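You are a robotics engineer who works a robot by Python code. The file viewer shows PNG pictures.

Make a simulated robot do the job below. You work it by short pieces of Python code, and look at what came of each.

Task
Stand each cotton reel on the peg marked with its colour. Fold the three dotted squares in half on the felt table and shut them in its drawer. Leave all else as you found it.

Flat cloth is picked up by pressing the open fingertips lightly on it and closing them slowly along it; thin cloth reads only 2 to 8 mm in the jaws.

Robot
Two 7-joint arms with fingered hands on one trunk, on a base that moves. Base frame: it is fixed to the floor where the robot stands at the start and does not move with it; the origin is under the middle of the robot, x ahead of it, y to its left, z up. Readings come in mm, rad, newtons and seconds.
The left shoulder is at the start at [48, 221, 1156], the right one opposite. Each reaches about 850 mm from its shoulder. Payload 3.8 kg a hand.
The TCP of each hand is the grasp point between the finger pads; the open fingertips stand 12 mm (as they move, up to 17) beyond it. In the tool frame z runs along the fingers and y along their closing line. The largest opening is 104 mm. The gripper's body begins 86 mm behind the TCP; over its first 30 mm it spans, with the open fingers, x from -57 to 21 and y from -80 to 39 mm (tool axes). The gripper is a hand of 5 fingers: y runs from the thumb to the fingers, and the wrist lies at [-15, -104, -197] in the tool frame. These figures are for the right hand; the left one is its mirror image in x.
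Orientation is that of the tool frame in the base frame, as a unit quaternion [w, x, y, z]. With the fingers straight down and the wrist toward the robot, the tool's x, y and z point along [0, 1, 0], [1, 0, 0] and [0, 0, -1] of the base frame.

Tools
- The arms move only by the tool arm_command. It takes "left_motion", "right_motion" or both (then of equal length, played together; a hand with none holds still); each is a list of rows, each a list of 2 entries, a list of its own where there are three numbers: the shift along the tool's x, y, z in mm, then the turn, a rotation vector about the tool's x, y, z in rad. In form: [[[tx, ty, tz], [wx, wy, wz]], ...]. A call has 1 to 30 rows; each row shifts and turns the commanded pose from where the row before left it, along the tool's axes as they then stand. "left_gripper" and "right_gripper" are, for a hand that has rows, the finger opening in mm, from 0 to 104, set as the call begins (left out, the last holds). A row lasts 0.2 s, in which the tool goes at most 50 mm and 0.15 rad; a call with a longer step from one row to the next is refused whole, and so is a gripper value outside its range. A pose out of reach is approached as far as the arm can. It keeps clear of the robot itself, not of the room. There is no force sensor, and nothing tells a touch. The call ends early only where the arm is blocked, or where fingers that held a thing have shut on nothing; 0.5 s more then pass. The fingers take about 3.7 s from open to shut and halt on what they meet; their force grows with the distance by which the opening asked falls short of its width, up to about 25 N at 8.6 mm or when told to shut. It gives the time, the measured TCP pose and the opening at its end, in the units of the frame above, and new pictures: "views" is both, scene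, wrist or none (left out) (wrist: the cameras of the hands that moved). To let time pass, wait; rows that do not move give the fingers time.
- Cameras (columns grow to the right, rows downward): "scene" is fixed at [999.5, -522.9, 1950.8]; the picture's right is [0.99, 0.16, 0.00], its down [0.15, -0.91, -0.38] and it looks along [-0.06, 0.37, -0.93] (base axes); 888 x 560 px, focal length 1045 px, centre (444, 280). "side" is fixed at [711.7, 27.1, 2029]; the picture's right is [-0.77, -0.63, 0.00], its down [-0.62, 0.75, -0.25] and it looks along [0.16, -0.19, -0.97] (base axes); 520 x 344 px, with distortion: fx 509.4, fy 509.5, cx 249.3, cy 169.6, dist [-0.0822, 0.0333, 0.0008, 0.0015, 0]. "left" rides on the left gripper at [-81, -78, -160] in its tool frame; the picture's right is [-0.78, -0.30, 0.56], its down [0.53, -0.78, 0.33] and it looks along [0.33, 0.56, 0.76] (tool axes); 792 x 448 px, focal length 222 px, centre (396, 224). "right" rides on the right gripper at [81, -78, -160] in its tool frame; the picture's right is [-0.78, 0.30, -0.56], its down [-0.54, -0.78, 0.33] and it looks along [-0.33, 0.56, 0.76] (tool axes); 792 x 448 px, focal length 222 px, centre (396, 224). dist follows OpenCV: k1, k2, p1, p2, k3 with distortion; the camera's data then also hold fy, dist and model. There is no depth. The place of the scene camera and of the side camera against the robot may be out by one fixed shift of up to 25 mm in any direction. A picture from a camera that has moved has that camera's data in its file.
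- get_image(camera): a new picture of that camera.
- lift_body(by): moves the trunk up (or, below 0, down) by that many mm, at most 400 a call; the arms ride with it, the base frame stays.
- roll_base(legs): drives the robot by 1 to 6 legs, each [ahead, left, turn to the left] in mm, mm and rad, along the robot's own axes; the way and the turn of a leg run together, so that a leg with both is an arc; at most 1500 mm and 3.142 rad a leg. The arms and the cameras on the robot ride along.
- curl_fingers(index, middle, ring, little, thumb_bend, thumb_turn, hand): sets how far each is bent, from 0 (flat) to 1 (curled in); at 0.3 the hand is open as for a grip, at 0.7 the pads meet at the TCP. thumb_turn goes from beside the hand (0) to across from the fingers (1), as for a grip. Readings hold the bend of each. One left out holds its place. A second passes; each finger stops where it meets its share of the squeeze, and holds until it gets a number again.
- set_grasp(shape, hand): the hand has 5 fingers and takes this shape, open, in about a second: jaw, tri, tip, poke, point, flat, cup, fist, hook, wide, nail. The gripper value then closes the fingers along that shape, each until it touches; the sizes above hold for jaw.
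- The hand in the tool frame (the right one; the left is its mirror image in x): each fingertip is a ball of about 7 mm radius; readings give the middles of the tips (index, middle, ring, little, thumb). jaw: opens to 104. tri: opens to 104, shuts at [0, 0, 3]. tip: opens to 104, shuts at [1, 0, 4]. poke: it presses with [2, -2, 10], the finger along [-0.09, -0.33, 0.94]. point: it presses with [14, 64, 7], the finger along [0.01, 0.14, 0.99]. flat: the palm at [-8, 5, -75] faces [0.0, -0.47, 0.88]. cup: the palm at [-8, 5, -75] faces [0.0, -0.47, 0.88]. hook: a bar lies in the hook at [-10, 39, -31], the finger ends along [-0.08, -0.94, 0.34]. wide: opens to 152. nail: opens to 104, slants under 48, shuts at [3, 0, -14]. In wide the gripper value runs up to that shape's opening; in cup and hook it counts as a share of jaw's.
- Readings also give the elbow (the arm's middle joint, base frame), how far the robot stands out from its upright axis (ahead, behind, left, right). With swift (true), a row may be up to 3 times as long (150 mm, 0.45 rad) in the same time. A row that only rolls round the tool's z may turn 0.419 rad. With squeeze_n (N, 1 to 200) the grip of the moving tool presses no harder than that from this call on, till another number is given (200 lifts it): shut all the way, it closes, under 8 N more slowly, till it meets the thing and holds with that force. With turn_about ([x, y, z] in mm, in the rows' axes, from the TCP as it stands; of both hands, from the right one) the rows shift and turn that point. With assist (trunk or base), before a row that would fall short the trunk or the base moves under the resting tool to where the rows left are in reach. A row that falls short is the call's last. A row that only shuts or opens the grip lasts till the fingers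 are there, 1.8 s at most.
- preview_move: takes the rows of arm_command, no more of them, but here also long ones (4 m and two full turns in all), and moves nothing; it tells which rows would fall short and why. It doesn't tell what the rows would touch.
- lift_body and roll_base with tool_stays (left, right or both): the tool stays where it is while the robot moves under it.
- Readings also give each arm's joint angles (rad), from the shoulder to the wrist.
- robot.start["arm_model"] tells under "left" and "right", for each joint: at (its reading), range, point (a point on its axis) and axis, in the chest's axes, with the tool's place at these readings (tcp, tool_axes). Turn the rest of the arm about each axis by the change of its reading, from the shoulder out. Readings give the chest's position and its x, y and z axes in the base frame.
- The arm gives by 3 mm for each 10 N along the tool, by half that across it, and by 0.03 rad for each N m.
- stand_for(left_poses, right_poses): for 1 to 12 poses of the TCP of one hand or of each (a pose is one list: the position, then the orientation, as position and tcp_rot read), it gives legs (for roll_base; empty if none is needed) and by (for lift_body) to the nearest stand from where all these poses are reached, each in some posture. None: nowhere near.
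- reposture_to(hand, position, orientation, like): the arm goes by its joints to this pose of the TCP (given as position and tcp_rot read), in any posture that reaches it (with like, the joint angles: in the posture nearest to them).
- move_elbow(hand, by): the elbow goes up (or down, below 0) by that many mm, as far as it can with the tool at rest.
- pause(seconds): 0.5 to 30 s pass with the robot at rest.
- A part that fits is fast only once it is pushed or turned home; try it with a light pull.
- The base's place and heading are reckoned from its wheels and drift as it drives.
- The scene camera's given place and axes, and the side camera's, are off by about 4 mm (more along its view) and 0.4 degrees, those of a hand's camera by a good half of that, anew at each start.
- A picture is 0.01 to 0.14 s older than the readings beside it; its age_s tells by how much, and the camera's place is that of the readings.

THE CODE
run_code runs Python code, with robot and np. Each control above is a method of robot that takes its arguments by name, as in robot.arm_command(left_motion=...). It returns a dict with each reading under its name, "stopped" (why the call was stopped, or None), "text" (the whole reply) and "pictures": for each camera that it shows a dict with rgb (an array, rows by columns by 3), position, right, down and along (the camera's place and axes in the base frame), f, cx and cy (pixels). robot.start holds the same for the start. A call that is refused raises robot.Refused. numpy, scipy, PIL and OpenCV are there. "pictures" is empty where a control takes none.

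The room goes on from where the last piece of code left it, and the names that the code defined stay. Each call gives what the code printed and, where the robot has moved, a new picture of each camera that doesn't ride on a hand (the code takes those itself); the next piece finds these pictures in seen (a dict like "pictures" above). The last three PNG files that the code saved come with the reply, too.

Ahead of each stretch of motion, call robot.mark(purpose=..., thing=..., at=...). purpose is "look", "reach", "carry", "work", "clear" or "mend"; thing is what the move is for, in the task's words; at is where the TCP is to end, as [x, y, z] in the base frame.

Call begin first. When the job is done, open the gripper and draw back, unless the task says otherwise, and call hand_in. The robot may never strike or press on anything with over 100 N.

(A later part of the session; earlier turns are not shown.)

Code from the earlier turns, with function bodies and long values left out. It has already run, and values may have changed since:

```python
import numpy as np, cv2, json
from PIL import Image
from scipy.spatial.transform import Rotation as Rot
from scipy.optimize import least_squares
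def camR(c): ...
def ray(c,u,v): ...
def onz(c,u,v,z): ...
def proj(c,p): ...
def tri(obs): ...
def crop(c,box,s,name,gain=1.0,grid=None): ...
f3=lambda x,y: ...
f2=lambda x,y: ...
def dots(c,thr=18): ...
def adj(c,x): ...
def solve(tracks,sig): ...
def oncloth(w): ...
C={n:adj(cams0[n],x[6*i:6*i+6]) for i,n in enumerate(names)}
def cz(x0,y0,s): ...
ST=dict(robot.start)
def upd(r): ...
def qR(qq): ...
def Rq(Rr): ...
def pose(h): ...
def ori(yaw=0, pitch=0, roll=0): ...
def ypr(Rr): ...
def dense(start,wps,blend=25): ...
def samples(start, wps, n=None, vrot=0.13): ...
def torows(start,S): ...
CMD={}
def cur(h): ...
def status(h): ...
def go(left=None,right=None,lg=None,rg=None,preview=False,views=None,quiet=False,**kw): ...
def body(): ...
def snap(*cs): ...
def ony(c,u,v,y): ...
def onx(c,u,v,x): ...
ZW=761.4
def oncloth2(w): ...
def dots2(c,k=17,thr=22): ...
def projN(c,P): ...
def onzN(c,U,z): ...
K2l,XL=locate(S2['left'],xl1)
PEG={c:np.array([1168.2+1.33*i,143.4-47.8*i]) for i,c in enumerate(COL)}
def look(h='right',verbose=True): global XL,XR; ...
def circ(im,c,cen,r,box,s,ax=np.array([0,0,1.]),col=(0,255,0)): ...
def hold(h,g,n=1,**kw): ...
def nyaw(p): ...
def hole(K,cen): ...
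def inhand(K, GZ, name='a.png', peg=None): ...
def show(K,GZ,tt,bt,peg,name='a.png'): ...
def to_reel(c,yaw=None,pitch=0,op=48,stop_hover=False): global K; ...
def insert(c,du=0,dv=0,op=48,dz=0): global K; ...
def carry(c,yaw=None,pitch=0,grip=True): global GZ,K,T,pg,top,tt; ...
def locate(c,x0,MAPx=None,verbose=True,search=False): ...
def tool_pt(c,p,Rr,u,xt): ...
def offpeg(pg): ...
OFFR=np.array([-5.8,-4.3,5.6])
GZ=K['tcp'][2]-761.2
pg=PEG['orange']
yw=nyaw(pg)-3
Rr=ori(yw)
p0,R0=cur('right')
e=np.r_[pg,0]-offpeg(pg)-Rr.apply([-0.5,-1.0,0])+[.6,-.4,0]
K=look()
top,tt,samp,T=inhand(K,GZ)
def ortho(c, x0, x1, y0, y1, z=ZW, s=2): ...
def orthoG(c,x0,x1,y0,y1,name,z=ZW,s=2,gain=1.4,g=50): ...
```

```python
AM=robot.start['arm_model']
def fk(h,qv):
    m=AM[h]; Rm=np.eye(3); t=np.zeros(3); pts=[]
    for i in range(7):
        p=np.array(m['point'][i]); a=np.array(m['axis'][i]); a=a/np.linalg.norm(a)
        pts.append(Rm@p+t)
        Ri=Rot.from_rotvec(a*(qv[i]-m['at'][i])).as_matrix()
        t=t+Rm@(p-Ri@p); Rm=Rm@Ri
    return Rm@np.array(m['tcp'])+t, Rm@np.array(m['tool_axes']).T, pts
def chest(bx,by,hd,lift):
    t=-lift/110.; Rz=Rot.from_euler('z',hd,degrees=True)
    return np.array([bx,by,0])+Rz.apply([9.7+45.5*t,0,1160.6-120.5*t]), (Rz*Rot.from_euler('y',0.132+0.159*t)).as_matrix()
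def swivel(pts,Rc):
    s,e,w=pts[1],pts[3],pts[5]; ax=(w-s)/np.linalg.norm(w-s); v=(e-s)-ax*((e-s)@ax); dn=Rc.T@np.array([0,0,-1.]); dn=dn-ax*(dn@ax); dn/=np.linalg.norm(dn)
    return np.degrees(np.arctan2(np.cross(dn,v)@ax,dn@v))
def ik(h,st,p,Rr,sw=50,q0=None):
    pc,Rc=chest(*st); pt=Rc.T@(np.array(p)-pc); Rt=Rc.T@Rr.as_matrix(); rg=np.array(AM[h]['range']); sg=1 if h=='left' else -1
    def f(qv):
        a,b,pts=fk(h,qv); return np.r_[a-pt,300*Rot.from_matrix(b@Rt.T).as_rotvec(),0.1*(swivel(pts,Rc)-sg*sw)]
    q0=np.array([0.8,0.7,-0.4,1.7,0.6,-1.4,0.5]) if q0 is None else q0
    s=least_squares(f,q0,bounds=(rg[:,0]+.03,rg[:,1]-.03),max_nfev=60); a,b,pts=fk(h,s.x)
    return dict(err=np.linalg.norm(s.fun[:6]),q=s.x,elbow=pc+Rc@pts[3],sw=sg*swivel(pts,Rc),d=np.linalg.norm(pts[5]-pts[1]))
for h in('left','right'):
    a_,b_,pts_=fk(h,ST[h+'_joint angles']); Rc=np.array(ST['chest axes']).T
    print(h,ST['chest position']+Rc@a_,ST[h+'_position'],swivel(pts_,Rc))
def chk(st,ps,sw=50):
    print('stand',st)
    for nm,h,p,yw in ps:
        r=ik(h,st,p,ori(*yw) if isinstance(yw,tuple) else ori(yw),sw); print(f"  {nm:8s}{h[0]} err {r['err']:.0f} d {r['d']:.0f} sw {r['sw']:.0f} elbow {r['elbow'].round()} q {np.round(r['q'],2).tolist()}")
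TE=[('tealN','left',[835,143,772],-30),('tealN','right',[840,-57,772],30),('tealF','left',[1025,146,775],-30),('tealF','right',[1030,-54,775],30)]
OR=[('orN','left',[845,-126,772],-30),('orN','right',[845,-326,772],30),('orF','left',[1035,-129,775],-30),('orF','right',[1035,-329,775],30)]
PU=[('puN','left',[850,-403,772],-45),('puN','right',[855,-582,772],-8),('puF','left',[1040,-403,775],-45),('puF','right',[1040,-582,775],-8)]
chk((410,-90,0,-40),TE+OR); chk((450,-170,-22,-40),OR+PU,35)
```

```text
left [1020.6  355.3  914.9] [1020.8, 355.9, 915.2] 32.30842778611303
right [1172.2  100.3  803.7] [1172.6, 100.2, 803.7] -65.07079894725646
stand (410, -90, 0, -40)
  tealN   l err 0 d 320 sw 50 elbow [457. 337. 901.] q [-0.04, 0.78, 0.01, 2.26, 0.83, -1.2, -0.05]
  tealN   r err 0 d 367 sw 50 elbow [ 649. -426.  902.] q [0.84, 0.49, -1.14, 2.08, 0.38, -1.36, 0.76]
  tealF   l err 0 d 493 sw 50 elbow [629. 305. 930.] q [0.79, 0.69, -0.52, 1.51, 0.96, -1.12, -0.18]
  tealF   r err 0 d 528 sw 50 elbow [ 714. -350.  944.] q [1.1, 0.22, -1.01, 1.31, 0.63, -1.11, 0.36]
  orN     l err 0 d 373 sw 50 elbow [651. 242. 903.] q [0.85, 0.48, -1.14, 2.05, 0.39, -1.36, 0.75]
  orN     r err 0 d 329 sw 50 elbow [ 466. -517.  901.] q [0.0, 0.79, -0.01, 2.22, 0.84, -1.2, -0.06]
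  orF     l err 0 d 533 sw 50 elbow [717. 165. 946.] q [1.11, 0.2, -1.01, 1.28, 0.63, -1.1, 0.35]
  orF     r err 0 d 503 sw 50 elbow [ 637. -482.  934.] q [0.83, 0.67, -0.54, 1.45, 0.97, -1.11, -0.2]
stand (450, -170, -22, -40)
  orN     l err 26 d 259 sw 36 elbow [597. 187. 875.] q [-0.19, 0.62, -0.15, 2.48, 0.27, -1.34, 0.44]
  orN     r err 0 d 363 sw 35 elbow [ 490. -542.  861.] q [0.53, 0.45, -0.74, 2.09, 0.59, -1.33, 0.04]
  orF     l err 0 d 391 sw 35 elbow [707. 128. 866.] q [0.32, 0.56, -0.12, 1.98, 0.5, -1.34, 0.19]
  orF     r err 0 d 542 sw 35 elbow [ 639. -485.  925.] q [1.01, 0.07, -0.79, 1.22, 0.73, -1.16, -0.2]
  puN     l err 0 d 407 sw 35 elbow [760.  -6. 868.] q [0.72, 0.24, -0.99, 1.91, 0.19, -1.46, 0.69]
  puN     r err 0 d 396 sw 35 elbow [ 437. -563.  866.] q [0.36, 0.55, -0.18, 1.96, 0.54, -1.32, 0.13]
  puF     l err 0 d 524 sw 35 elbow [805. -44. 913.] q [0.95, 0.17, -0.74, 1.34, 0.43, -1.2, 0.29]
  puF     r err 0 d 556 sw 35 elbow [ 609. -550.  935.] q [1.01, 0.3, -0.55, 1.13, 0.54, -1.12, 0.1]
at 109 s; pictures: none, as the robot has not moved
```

```python
robot.mark(purpose='clear',thing='orange cotton reel',at=[1130,80,860])
p0,R0=cur('right'); go(right=[(p0+[0,0,36],None,25),(p0+[-45,-15,52],ori(28),35)])
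robot.mark(purpose='reach',thing='teal dotted square',at=[840,-57,790])
r=upd(robot.lift_body(by=70)); print(r['stopped'])
r=upd(robot.roll_base(legs=[[-69,-114,0]])); print(r['stopped']); CMD.clear(); body()
r=upd(robot.set_grasp(shape='tri',hand='left'))
print(status('left'));print(status('right'))
XR=np.r_[-4,-2.6,5.5,np.radians([-0.1,-0.1,-0.42])]
KR=look('right'); KL=look('left')
crop(KR,(0,0,792,448),2,'a.png',1.3);crop(KL,(0,0,792,448),2,'b.png',1.3);
```

```text
right: [1128.1   85.7  855.9] ypr [27.7 -0.1  0.2] gap 46.1 elbow [ 857.9 -235.9  971. ] q [1.62, 0.23, -1.162, 1.361, 0.923, -1.3, 0.555] err [0.2 0.8 0.3]
None
None
{'time_s': 114.1, 'robot x, y, heading': [414.4, -91.7, -0.001], 'stands out': [720.0, 390.0, 470.0, 360.0], 'chest position': [435.9, -89.6, 1117.6], 'chest axes': [[0.9831, 0.0017, -0.183], [-0.0018, 1.0, -0.0005], [0.183, 0.0009, 0.9831]], 'trunk travel left (down, up)': [-192.0, 264.0]}
left: [952.2 240.8 985. ] ypr [15.3  0.1 -0.1] gap 102.1 elbow [637.9 304.  939. ] q [0.822, 0.639, -0.061, 1.977, 0.513, -1.909, 0.461]
right: [1059.4  -29.3  925.6] ypr [28.   0.1 -0.1] gap 46.1 elbow [ 749.  -301.  1004.8] q [1.318, 0.04, -0.815, 1.203, 0.628, -1.384, 0.307]
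loc n 143 rms px 0.12 shift [-1.8 -1.3  4.2] rot deg [-0.15, 0.18, -0.4]
tcp world [1056.8  -31.8  929.6] ypr [27.6 -0.2 -0.1] off [-2.6 -2.5  4. ]
loc n 109 rms px 0.16 shift [-1.4  4.4 -2.7] rot deg [0.0, -0.49, -0.02]
tcp world [952.2 245.2 982.7] ypr [15.3  0.5 -0.2] off [ 0.   4.4 -2.3]
at 115 s; pictures: scene, side, a.png, b.png
```

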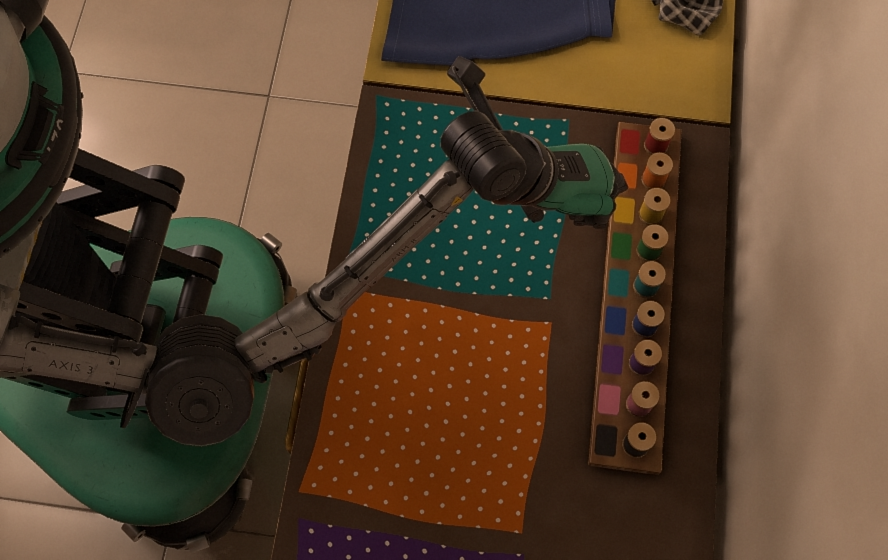

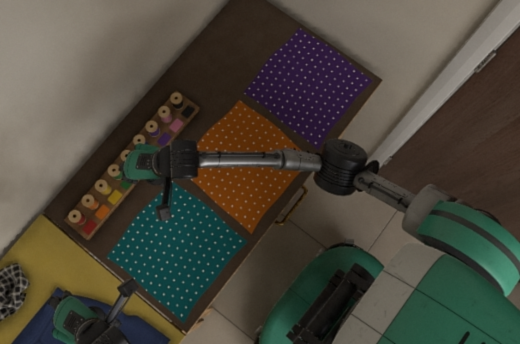

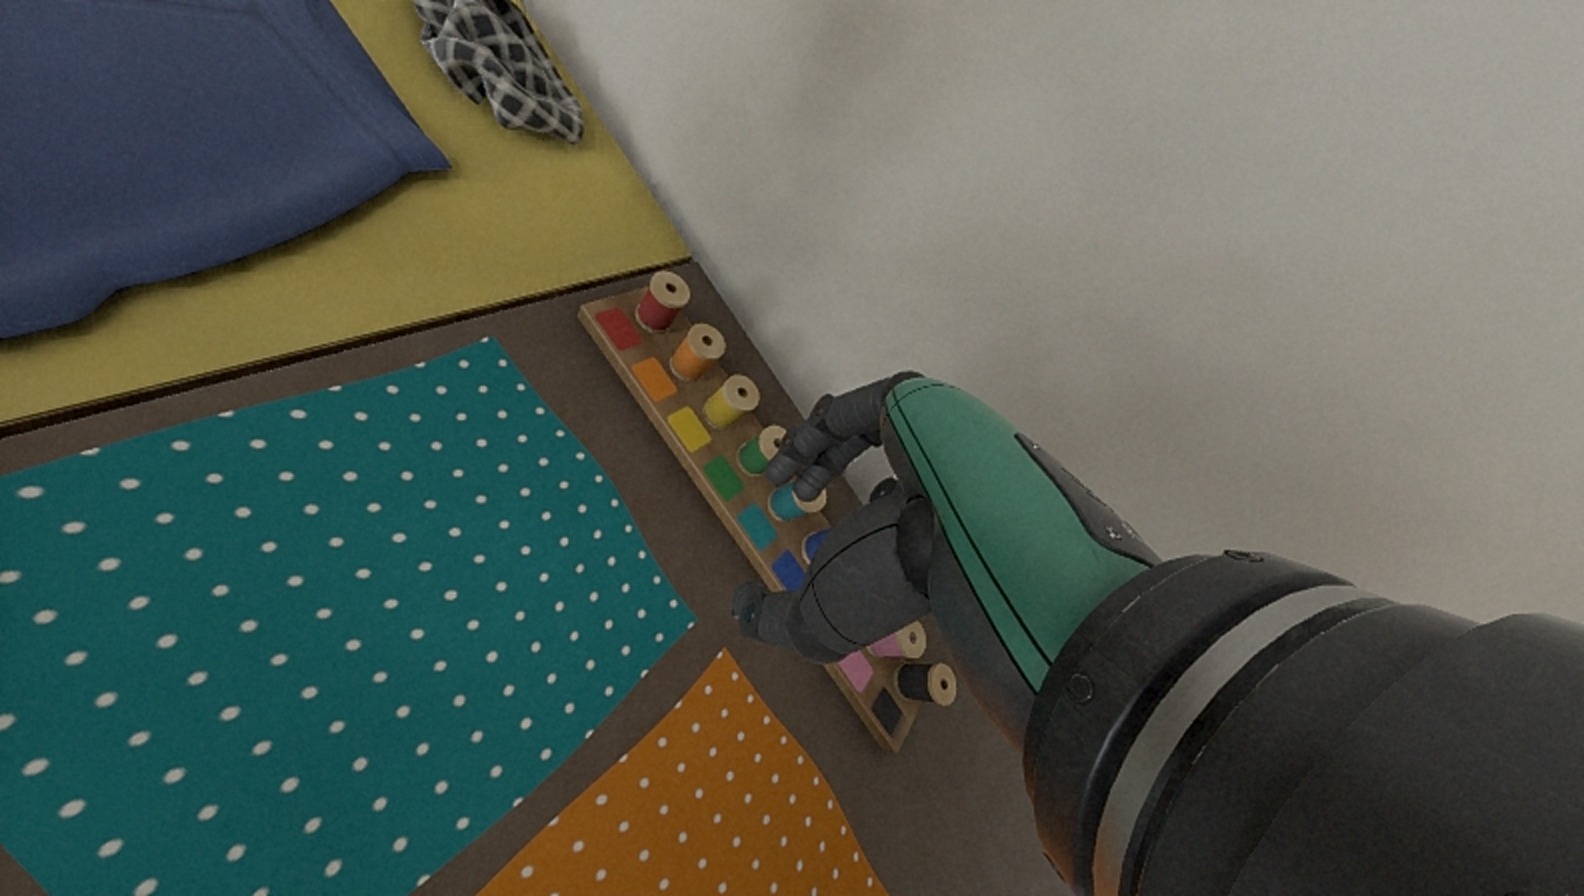

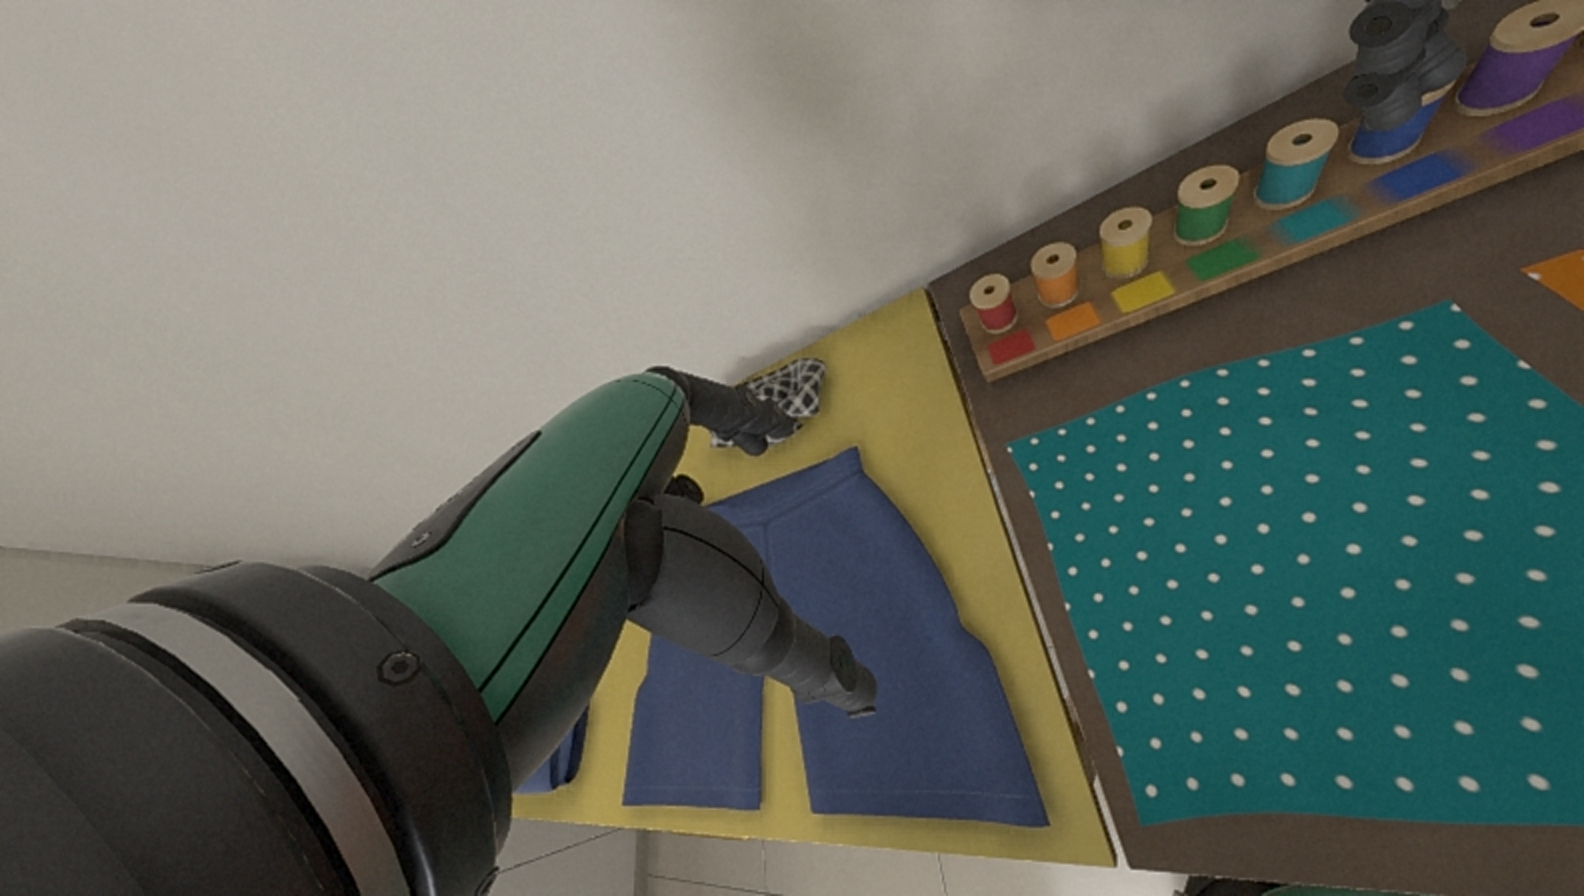

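```python
OF={'right':KR['off'].copy(),'left':KL['off'].copy()}
def W(h,p): return np.array(p,float)-OF[h]
pl=np.array([833,142.]); pr=np.array([840,-56.])
robot.mark(purpose='reach',thing='teal dotted square',at=[*pr,770])
wl=[(W('left',[*(pl+[5,5]),815]),ori(-35),24),(W('left',[*pl,783]),None,16)]
wr=[(W('right',[*(pr+[10,0]),815]),ori(35),24),(W('right',[*pr,783]),None,16)]
r=go(left=wl,right=wr,preview=True)
if 'every row is in reach' in r['text']:
    go(left=wl,right=wr,lg=34,rg=34)
    KR=look('right'); KL=look('left'); print(ST['left_fingertips'],ST['right_fingertips'])
    crop(KR,(0,0,792,448),2,'a.png',1.3);crop(KL,(0,0,792,448),2,'b.png',1.3)
```

```text
12 rows; every row is in reach
left fingertips at the last pose, as now bent (base frame): [[875.0, 98.0, 783.0], [886.0, 112.0, 782.0], [841.0, 163.0, 840.0], [846.0, 174.0, 842.0], [783.0, 173.0, 784.0]]
right fingertips at the last pose, as now bent (base frame): [[862.0, -30.0, 774.0], [872.0, -44.0, 774.0], [851.0, -78.0, 834.0], [856.0, -88.0, 840.0], [817.0, -71.0, 775.0]]
left: [832.3 138.1 784.7] ypr [-34.8   0.2   0.3] gap 33.6 elbow [458.  296.1 867.8] q [-0.005, 0.593, 0.079, 2.269, 0.824, -1.367, -0.246] err [-0.7  0.5 -0.6]
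right: [842.  -53.8 779.3] ypr [34.8  0.2  0.2] gap 34.1 elbow [ 630.9 -413.1  882.9] q [0.726, 0.442, -1.0, 2.072, 0.391, -1.372, 0.562] err [-0.6 -0.3  0.3]
loc n 130 rms px 0.24 shift [-2.6 -0.6  3.5] rot deg [-0.17, -0.11, -0.46]
tcp world [839.5 -55.8 783.1] ypr [34.4  0.1  0. ] off [-2.5 -2.   3.8]
loc n 113 rms px 0.2 shift [ 0.6  1.1 -2.9] rot deg [0.1, -0.31, -0.07]
tcp world [833.8 139.3 782.4] ypr [-34.9   0.4   0.6] off [ 1.5  1.2 -2.3]
[[-9.1, 24.0, 3.6], [7.8, 23.9, 3.7], [24.8, -7.3, -54.8], [35.6, -8.5, -61.3], [0.6, -24.9, 3.2]] [[8.7, 23.6, 3.2], [-9.3, 23.9, 4.0], [-25.0, -6.9, -54.5], [-35.7, -8.7, -61.8], [-0.5, -24.4, 2.8]]
at 118 s; pictures: scene, side, a.png, b.png
```

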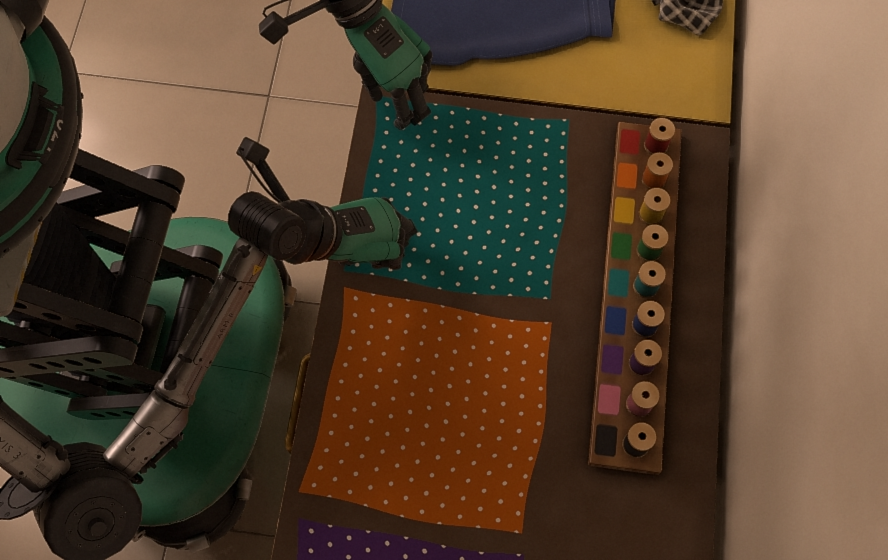

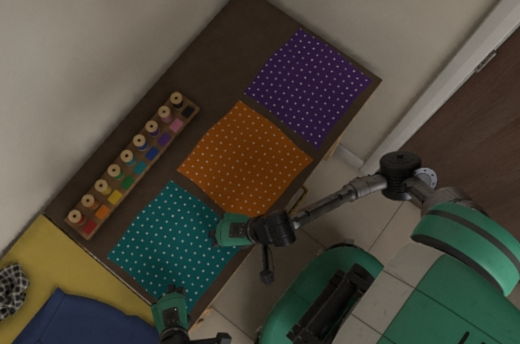

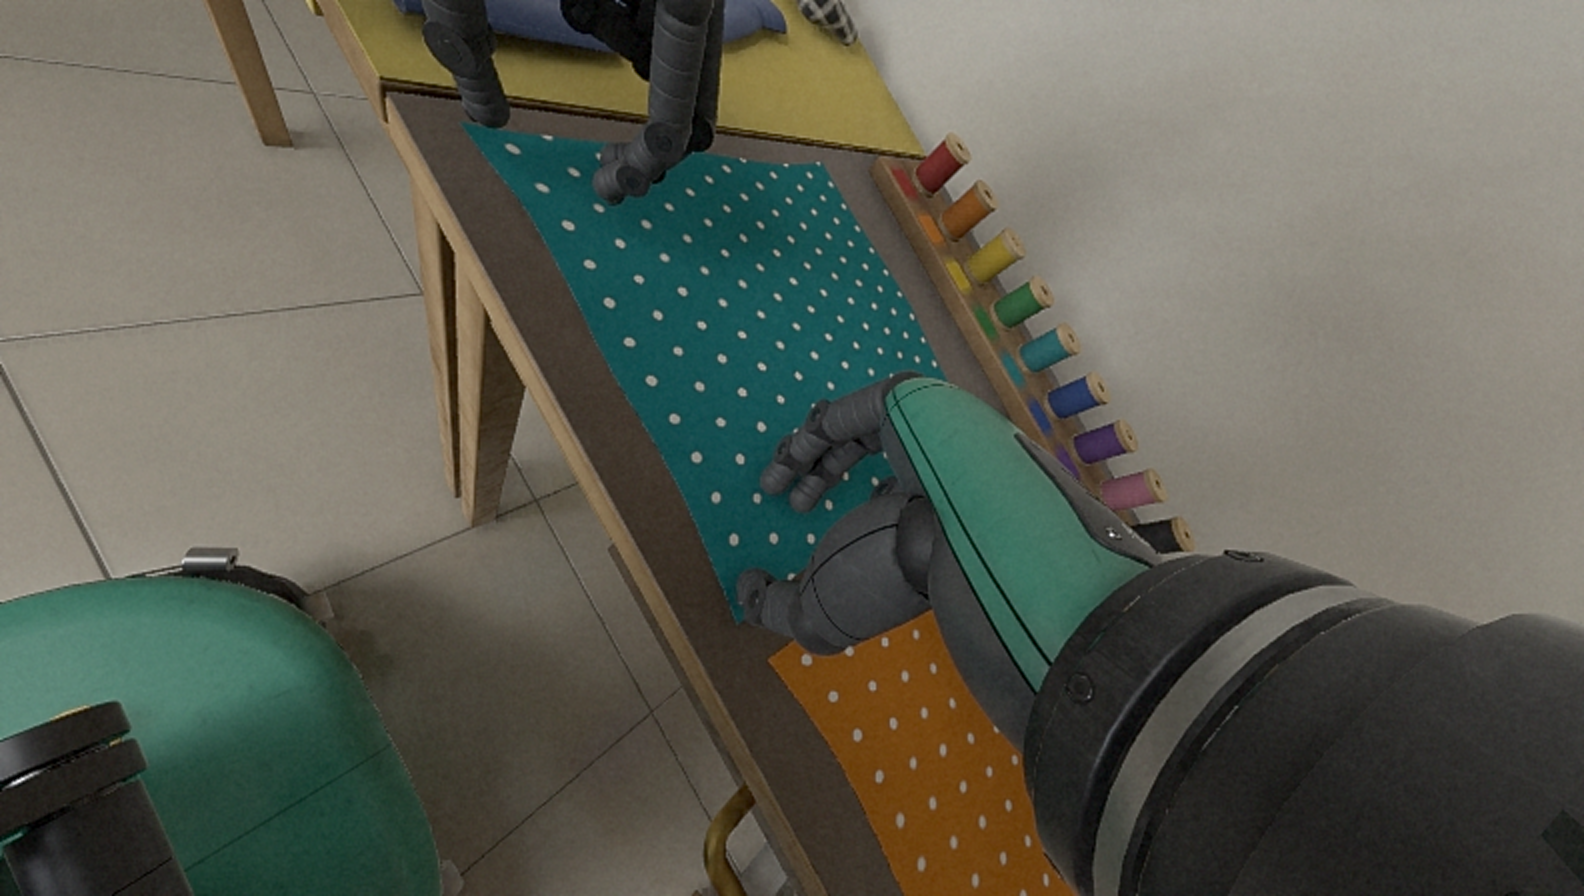

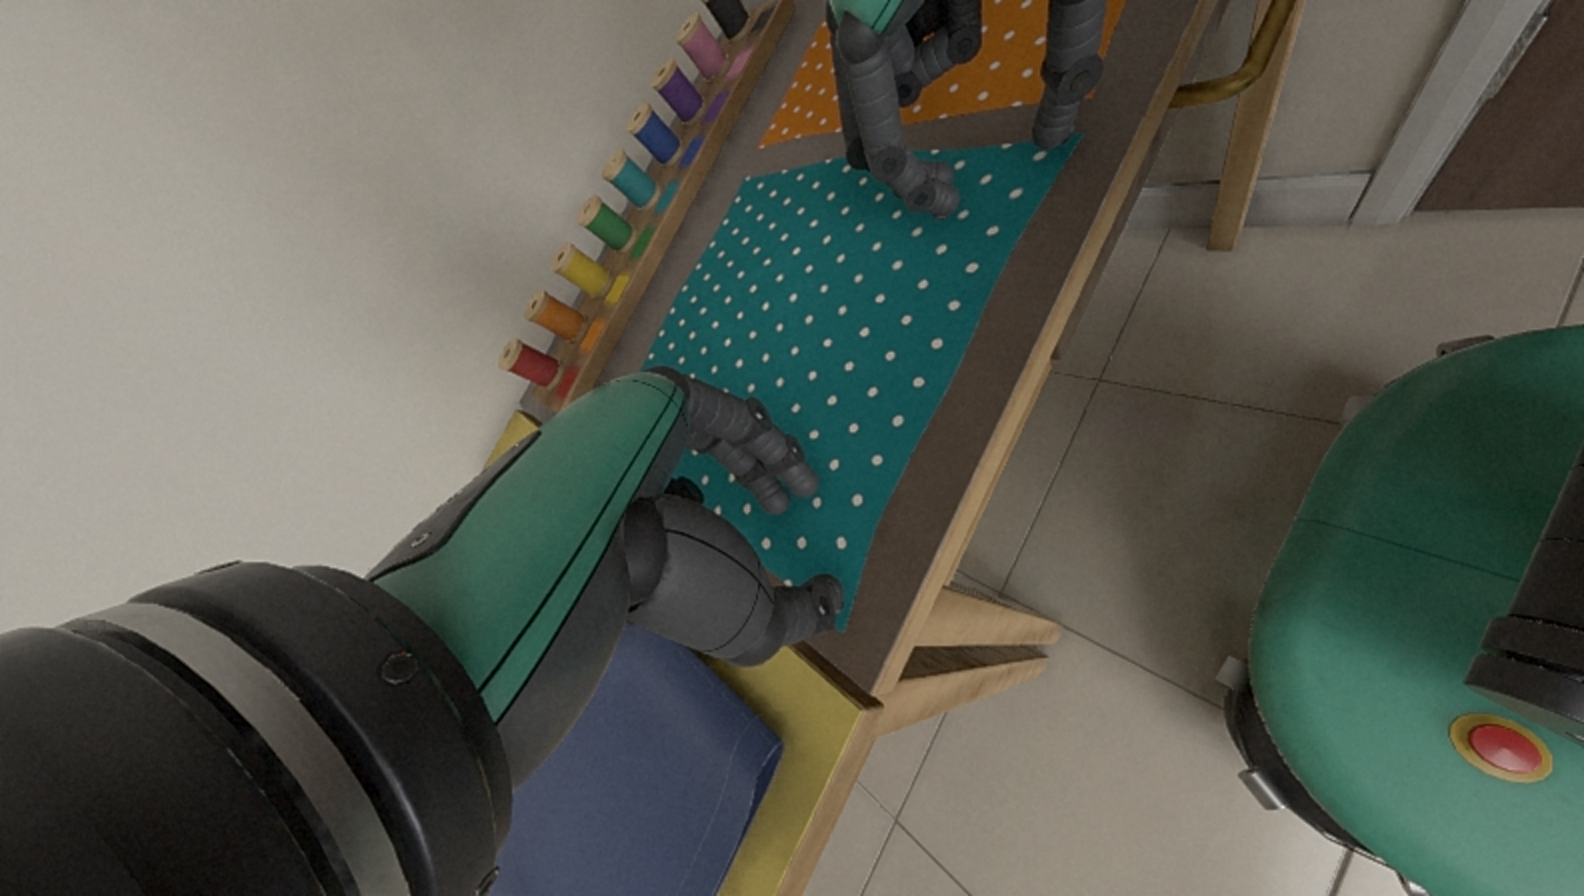

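```python
def pan(c,cen,s=9,r=28):
    x,y=int(cen[0]),int(cen[1]); return crop(c,(x-r,y-r,x+r,y+r),s,None,1.8,10)
rows_=[]
for h,Kh in(('right',KR),('left',KL)):
    row=[]
    for Kc in (KR,KL):
        for j in (0,4):
            P=Kh['tcp']+Kh['R'].apply(ST[h+'_fingertips'][j]); u=proj(Kc,P); x,y=int(u[0]),int(u[1]); im=pan(Kc,u,7,24)
            circ(im,Kc,P,7,(x-24,y-24),7,ax=(P-Kc['position'])/np.linalg.norm(P-Kc['position']),col=(255,0,0)); row.append(im)
    rows_.append(np.hstack(row))
Image.fromarray(np.vstack(rows_)).save('a.png')
print(tri([(KR,*f2(775,479)),(KL,*f2(945,200))]),KR['tcp']+KR['R'].apply(ST['right_fingertips'][0]))
print(tri([(KL,*f2(803,483)),(KR,*f2(607,187))]),KL['tcp']+KL['R'].apply(ST['left_fingertips'][0]))
```

```text
(array([853.5, -33.9, 775.6]), [0.5, 0.5]) [854.1 -35.3 780. ]
(array([845.1, 120.6, 780.4]), [0.4, 0.4]) [848.3 118.1 778.9]
at 118 s; pictures: a.png
```

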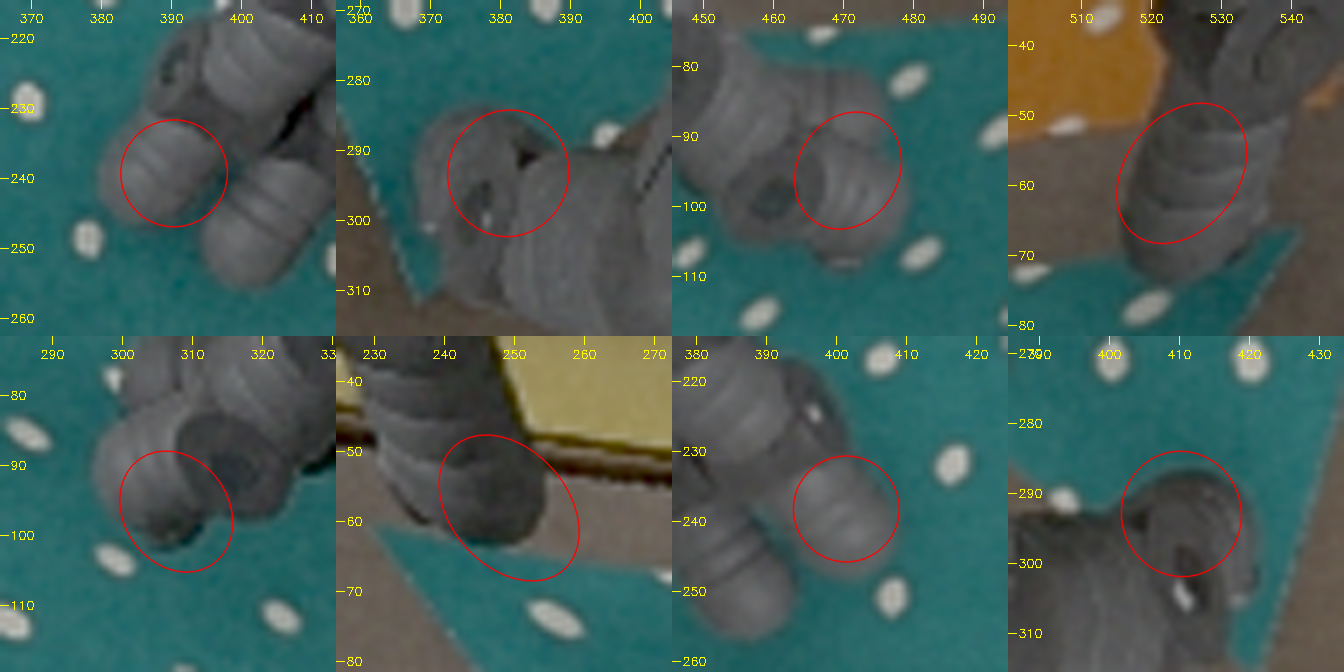

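```python
pL=cur('left')[0].copy(); pR=cur('right')[0].copy()
pL[2]=769.5; pR[2]=769.5; pL[:2]+=[1.5,0]
go(left=[(pL,None,6)],right=[(pR,None,6)])
print(ST['left_fingertips'],ST['right_fingertips'])
```

```text
left: [833.9 138.3 771.2] ypr [-34.7   0.2   0.3] gap 33.8 elbow [454.  294.3 867. ] q [-0.017, 0.585, 0.063, 2.238, 0.808, -1.328, -0.267] err [-0.6  0.7  1.7]
right: [842.9 -53.3 773.2] ypr [34.8  0.6  0.2] gap 34.6 elbow [ 629.  -412.9  882.2] q [0.717, 0.442, -1.005, 2.058, 0.38, -1.351, 0.56] err [0.3 0.2 3.7]
[[-9.1, 24.0, 3.6], [7.8, 23.9, 3.7], [24.8, -7.3, -54.8], [35.6, -8.5, -61.3], [0.6, -24.9, 3.2]] [[8.7, 23.6, 3.2], [-9.3, 23.9, 4.0], [-25.0, -6.9, -54.5], [-35.7, -8.7, -61.8], [-0.5, -24.4, 2.8]]
at 119 s; pictures: scene, side
```

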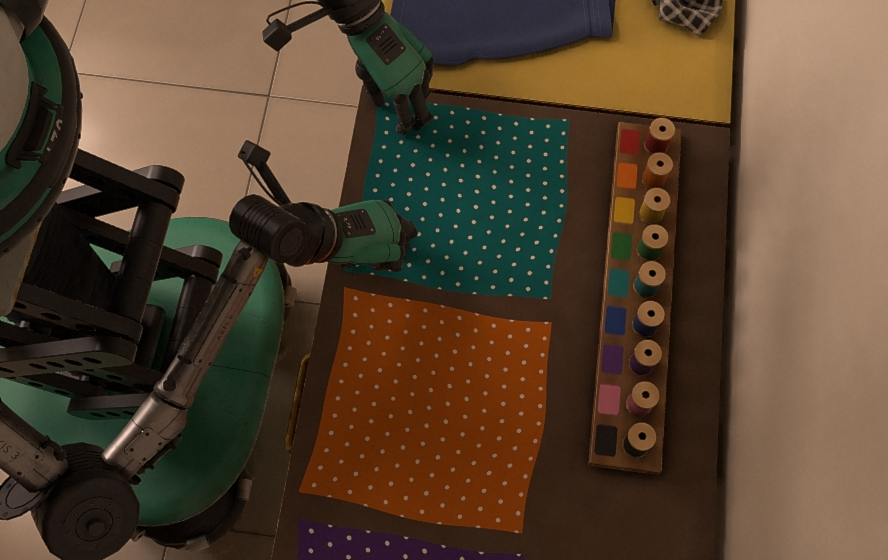

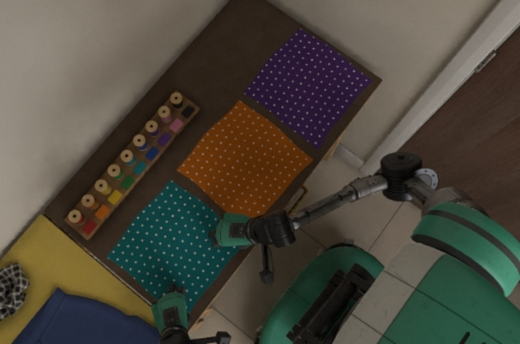

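```python
robot.mark(purpose='work',thing='teal dotted square',at=[850,-49,770])
def pinch(hs,fwd=11,dz={},n=6,sq=20):
    w={h:[(cur(h)[0]+cur(h)[1].apply([0,fwd,0])+[0,0,dz.get(h,0)],None,max(abs(fwd),.1)/n)] for h in hs}
    go(**w,lg=0 if 'left' in hs else None,rg=0 if 'right' in hs else None,squeeze_n=sq,quiet=True)
    r=upd(robot.arm_command(**{h+'_motion':[[[0,0,0],[0,0,0]]] for h in hs}))
    for h in hs: print(status(h),'err',pose(h)[0]-cur(h)[0],ST[h+'_fingertips'])
    print(r['stopped'])
pinch(['left','right'],dz={'right':1})
def both(box_r=(200,0,520,340),box_l=(272,0,592,340),s=4):
    global KR,KL
    c=snap('right','left'); KR=adj(c['right'],XR); KL=adj(c['left'],XL)
    crop(KR,box_r,s,'a.png',1.4); crop(KL,box_l,s,'b.png',1.4)
both(s=3)
```

```text
left: [843.4 132.6 771.9] ypr [-34.8   0.1   0.4] gap 0.0 elbow [466.  291.9 864.9] q [0.03, 0.581, 0.026, 2.215, 0.791, -1.337, -0.253] err [-0.1  1.3  2.4] [[-8.2, 0.2, 3.8], [7.5, -2.0, 4.4], [25.3, -6.6, -57.1], [36.1, -7.6, -63.3], [-1.4, -6.6, 4.1]]
right: [851.6 -47.2 771.6] ypr [34.8  0.3  0.2] gap 0.0 elbow [ 634.2 -404.9  881.9] q [0.735, 0.414, -1.007, 2.016, 0.384, -1.346, 0.55] err [ 0.  -0.   1.1] [[8.1, -2.8, 1.1], [-8.7, 9.6, 2.2], [-24.8, -7.7, -58.9], [-35.8, -9.1, -65.1], [-2.7, -2.7, -0.4]]
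None
at 122 s; pictures: scene, side, a.png, b.png
```

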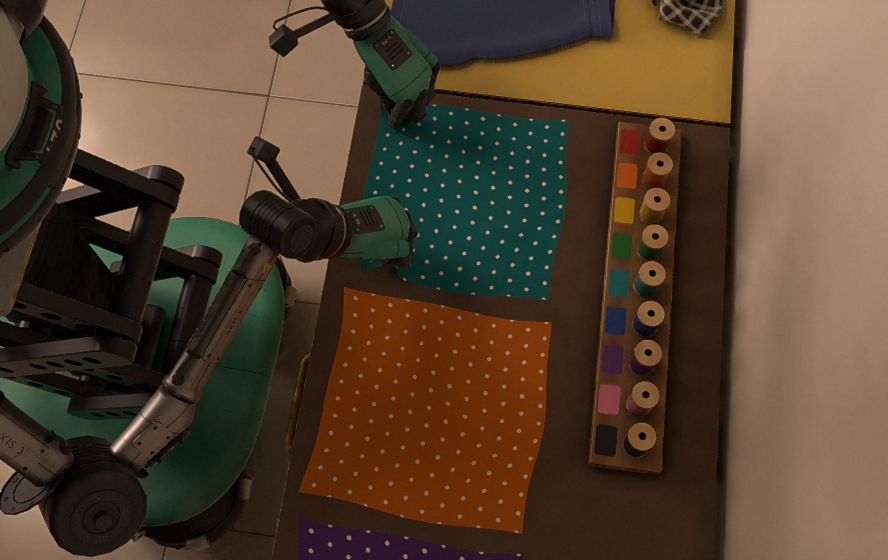

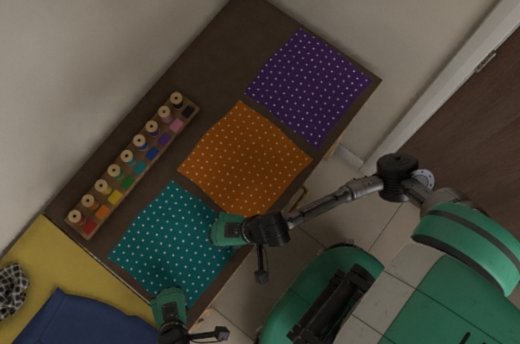

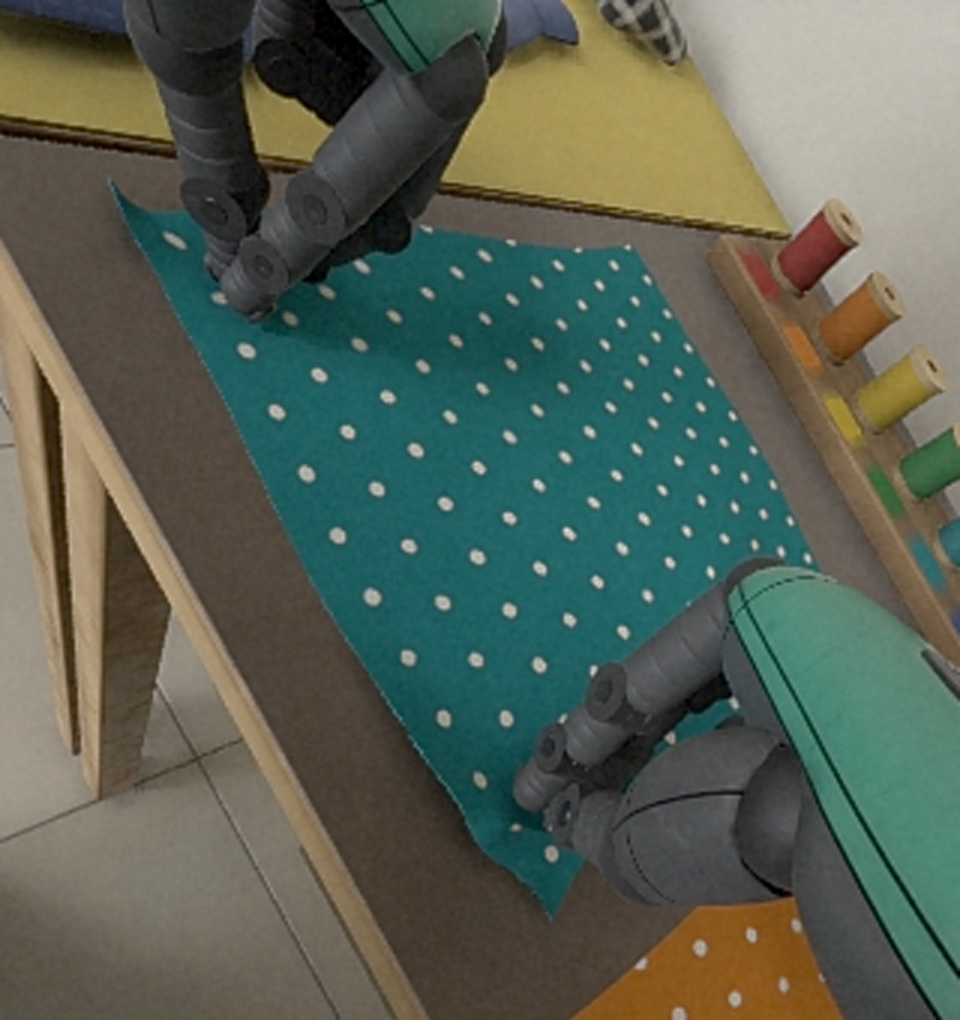

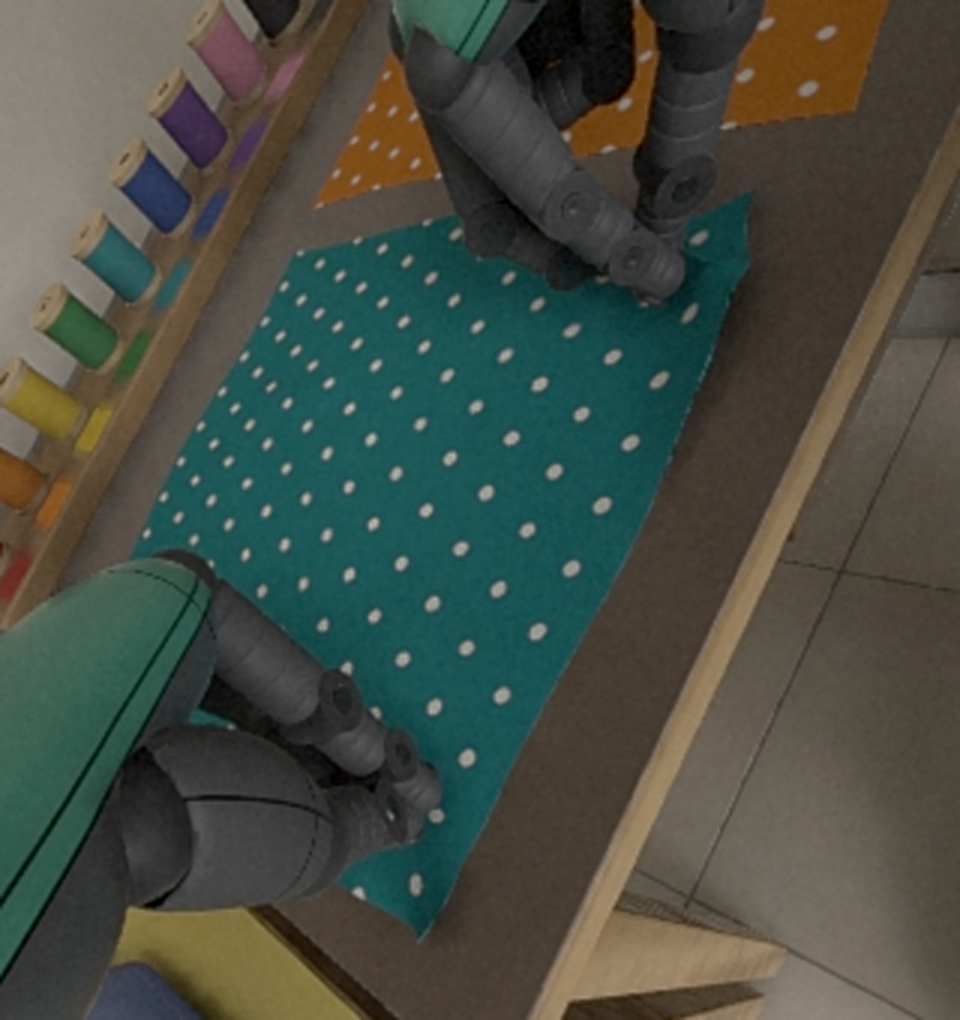

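```python
go(left=[(cur('left')[0]+[5,0,30],None,10)],right=[(cur('right')[0]+[5,0,30],None,10)])
print(ST['left_fingertips'],ST['right_fingertips'])
both(s=3)
```

```text
STOPPED stopped in row 4 (right hand): the held thing left the tool; the commanded pose is now the measured one
left: [847.5 131.6 794.2] ypr [-34.8   0.2   0.3] gap 0.0 elbow [479.  292.  864.9] q [0.082, 0.581, 0.037, 2.236, 0.81, -1.405, -0.229] err [-1.   0.3 -5.3]
right: [855.8 -46.5 795. ] ypr [34.8  0.2  0.2] gap 0.0 elbow [ 644.1 -400.9  888.1] q [0.771, 0.398, -0.981, 2.033, 0.422, -1.401, 0.545] err [-0.8  0.7 -5.5]
[[-8.4, 3.0, 4.3], [8.7, 1.0, 2.5], [24.5, -6.5, -58.6], [35.7, -8.3, -65.3], [-0.5, -3.0, 3.8]] [[7.6, 2.4, 3.5], [-9.0, 6.9, 6.4], [-24.9, -7.3, -59.3], [-35.3, -7.5, -65.9], [-2.8, -0.4, 2.5]]
at 124 s; pictures: scene, side, a.png, b.png
```

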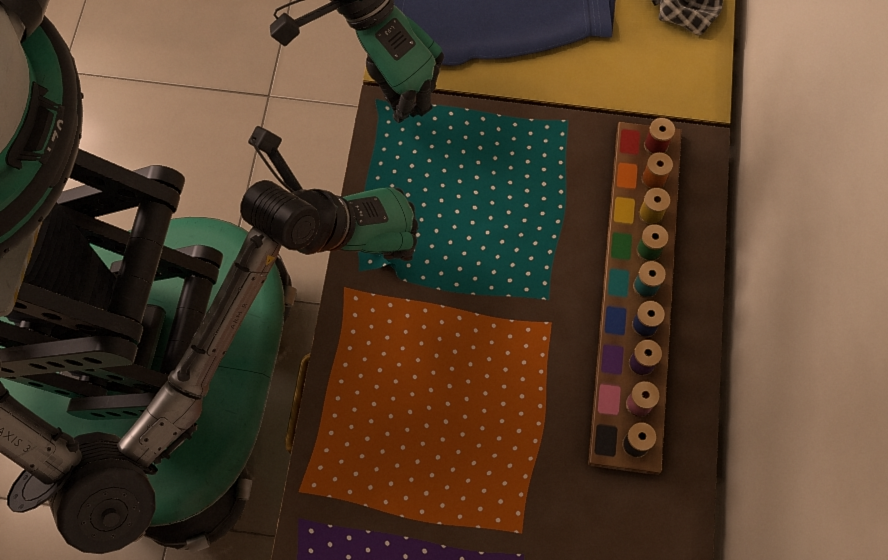

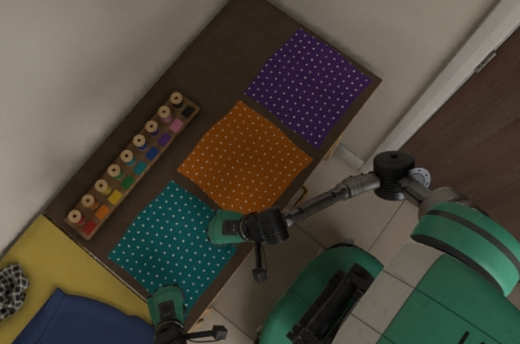

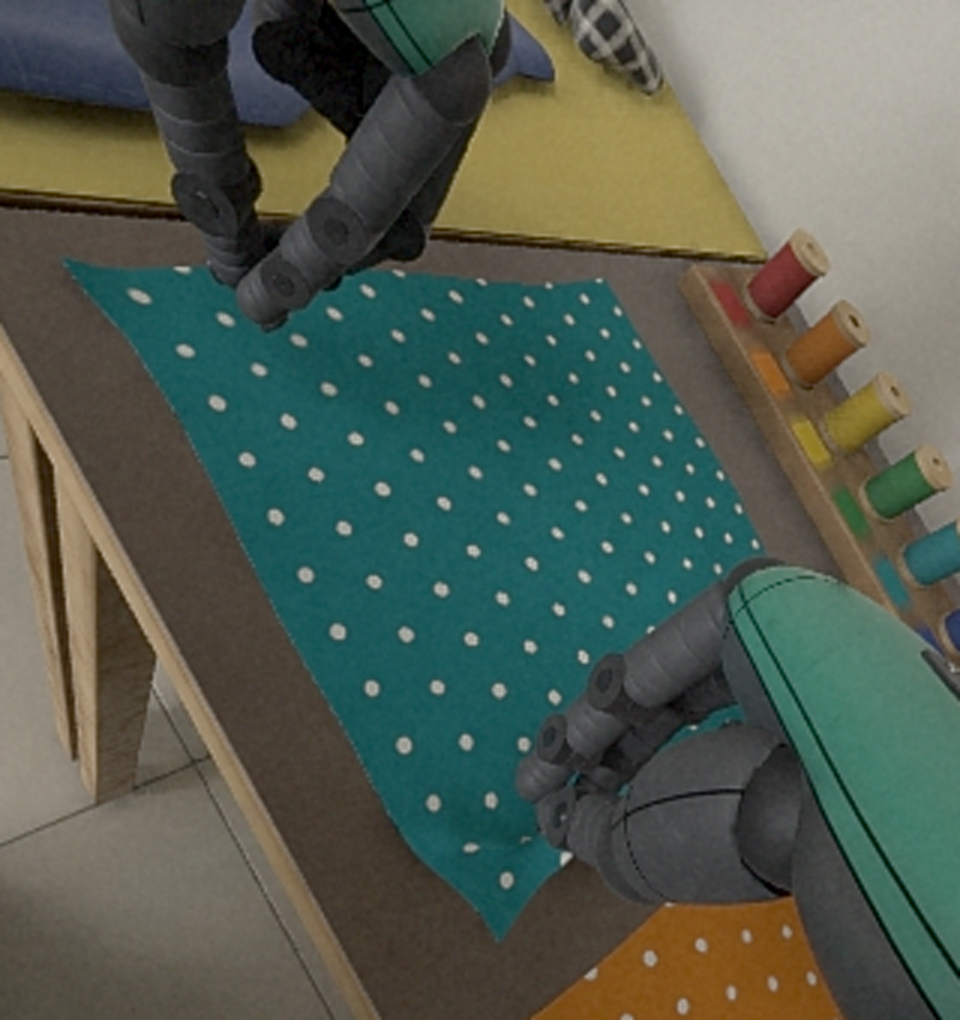

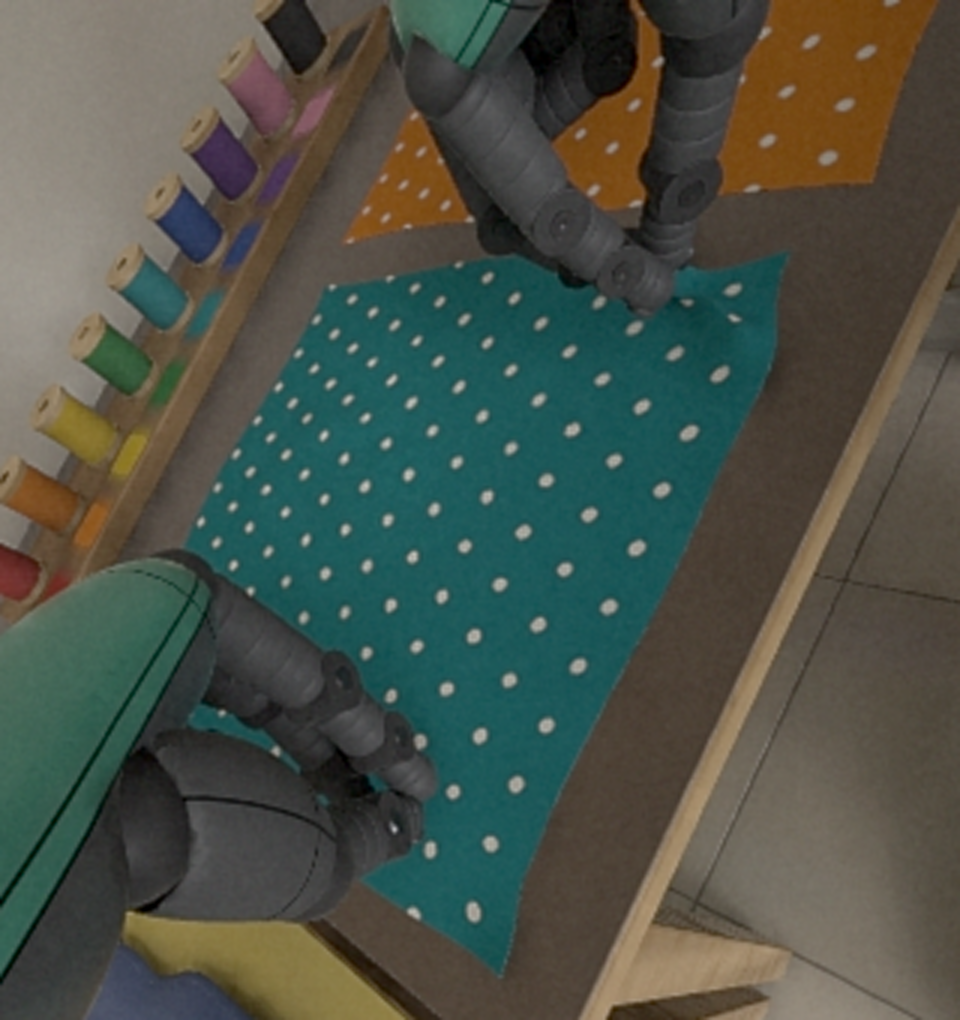

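```python
im1=orthoG(KR,780,940,-110,200,None,s=4,g=20); im2=orthoG(KL,780,940,-110,200,None,s=4,g=20)
Image.fromarray(np.vstack([im1,im2])).save('a.png')
```

```text
at 124 s; pictures: a.png
```

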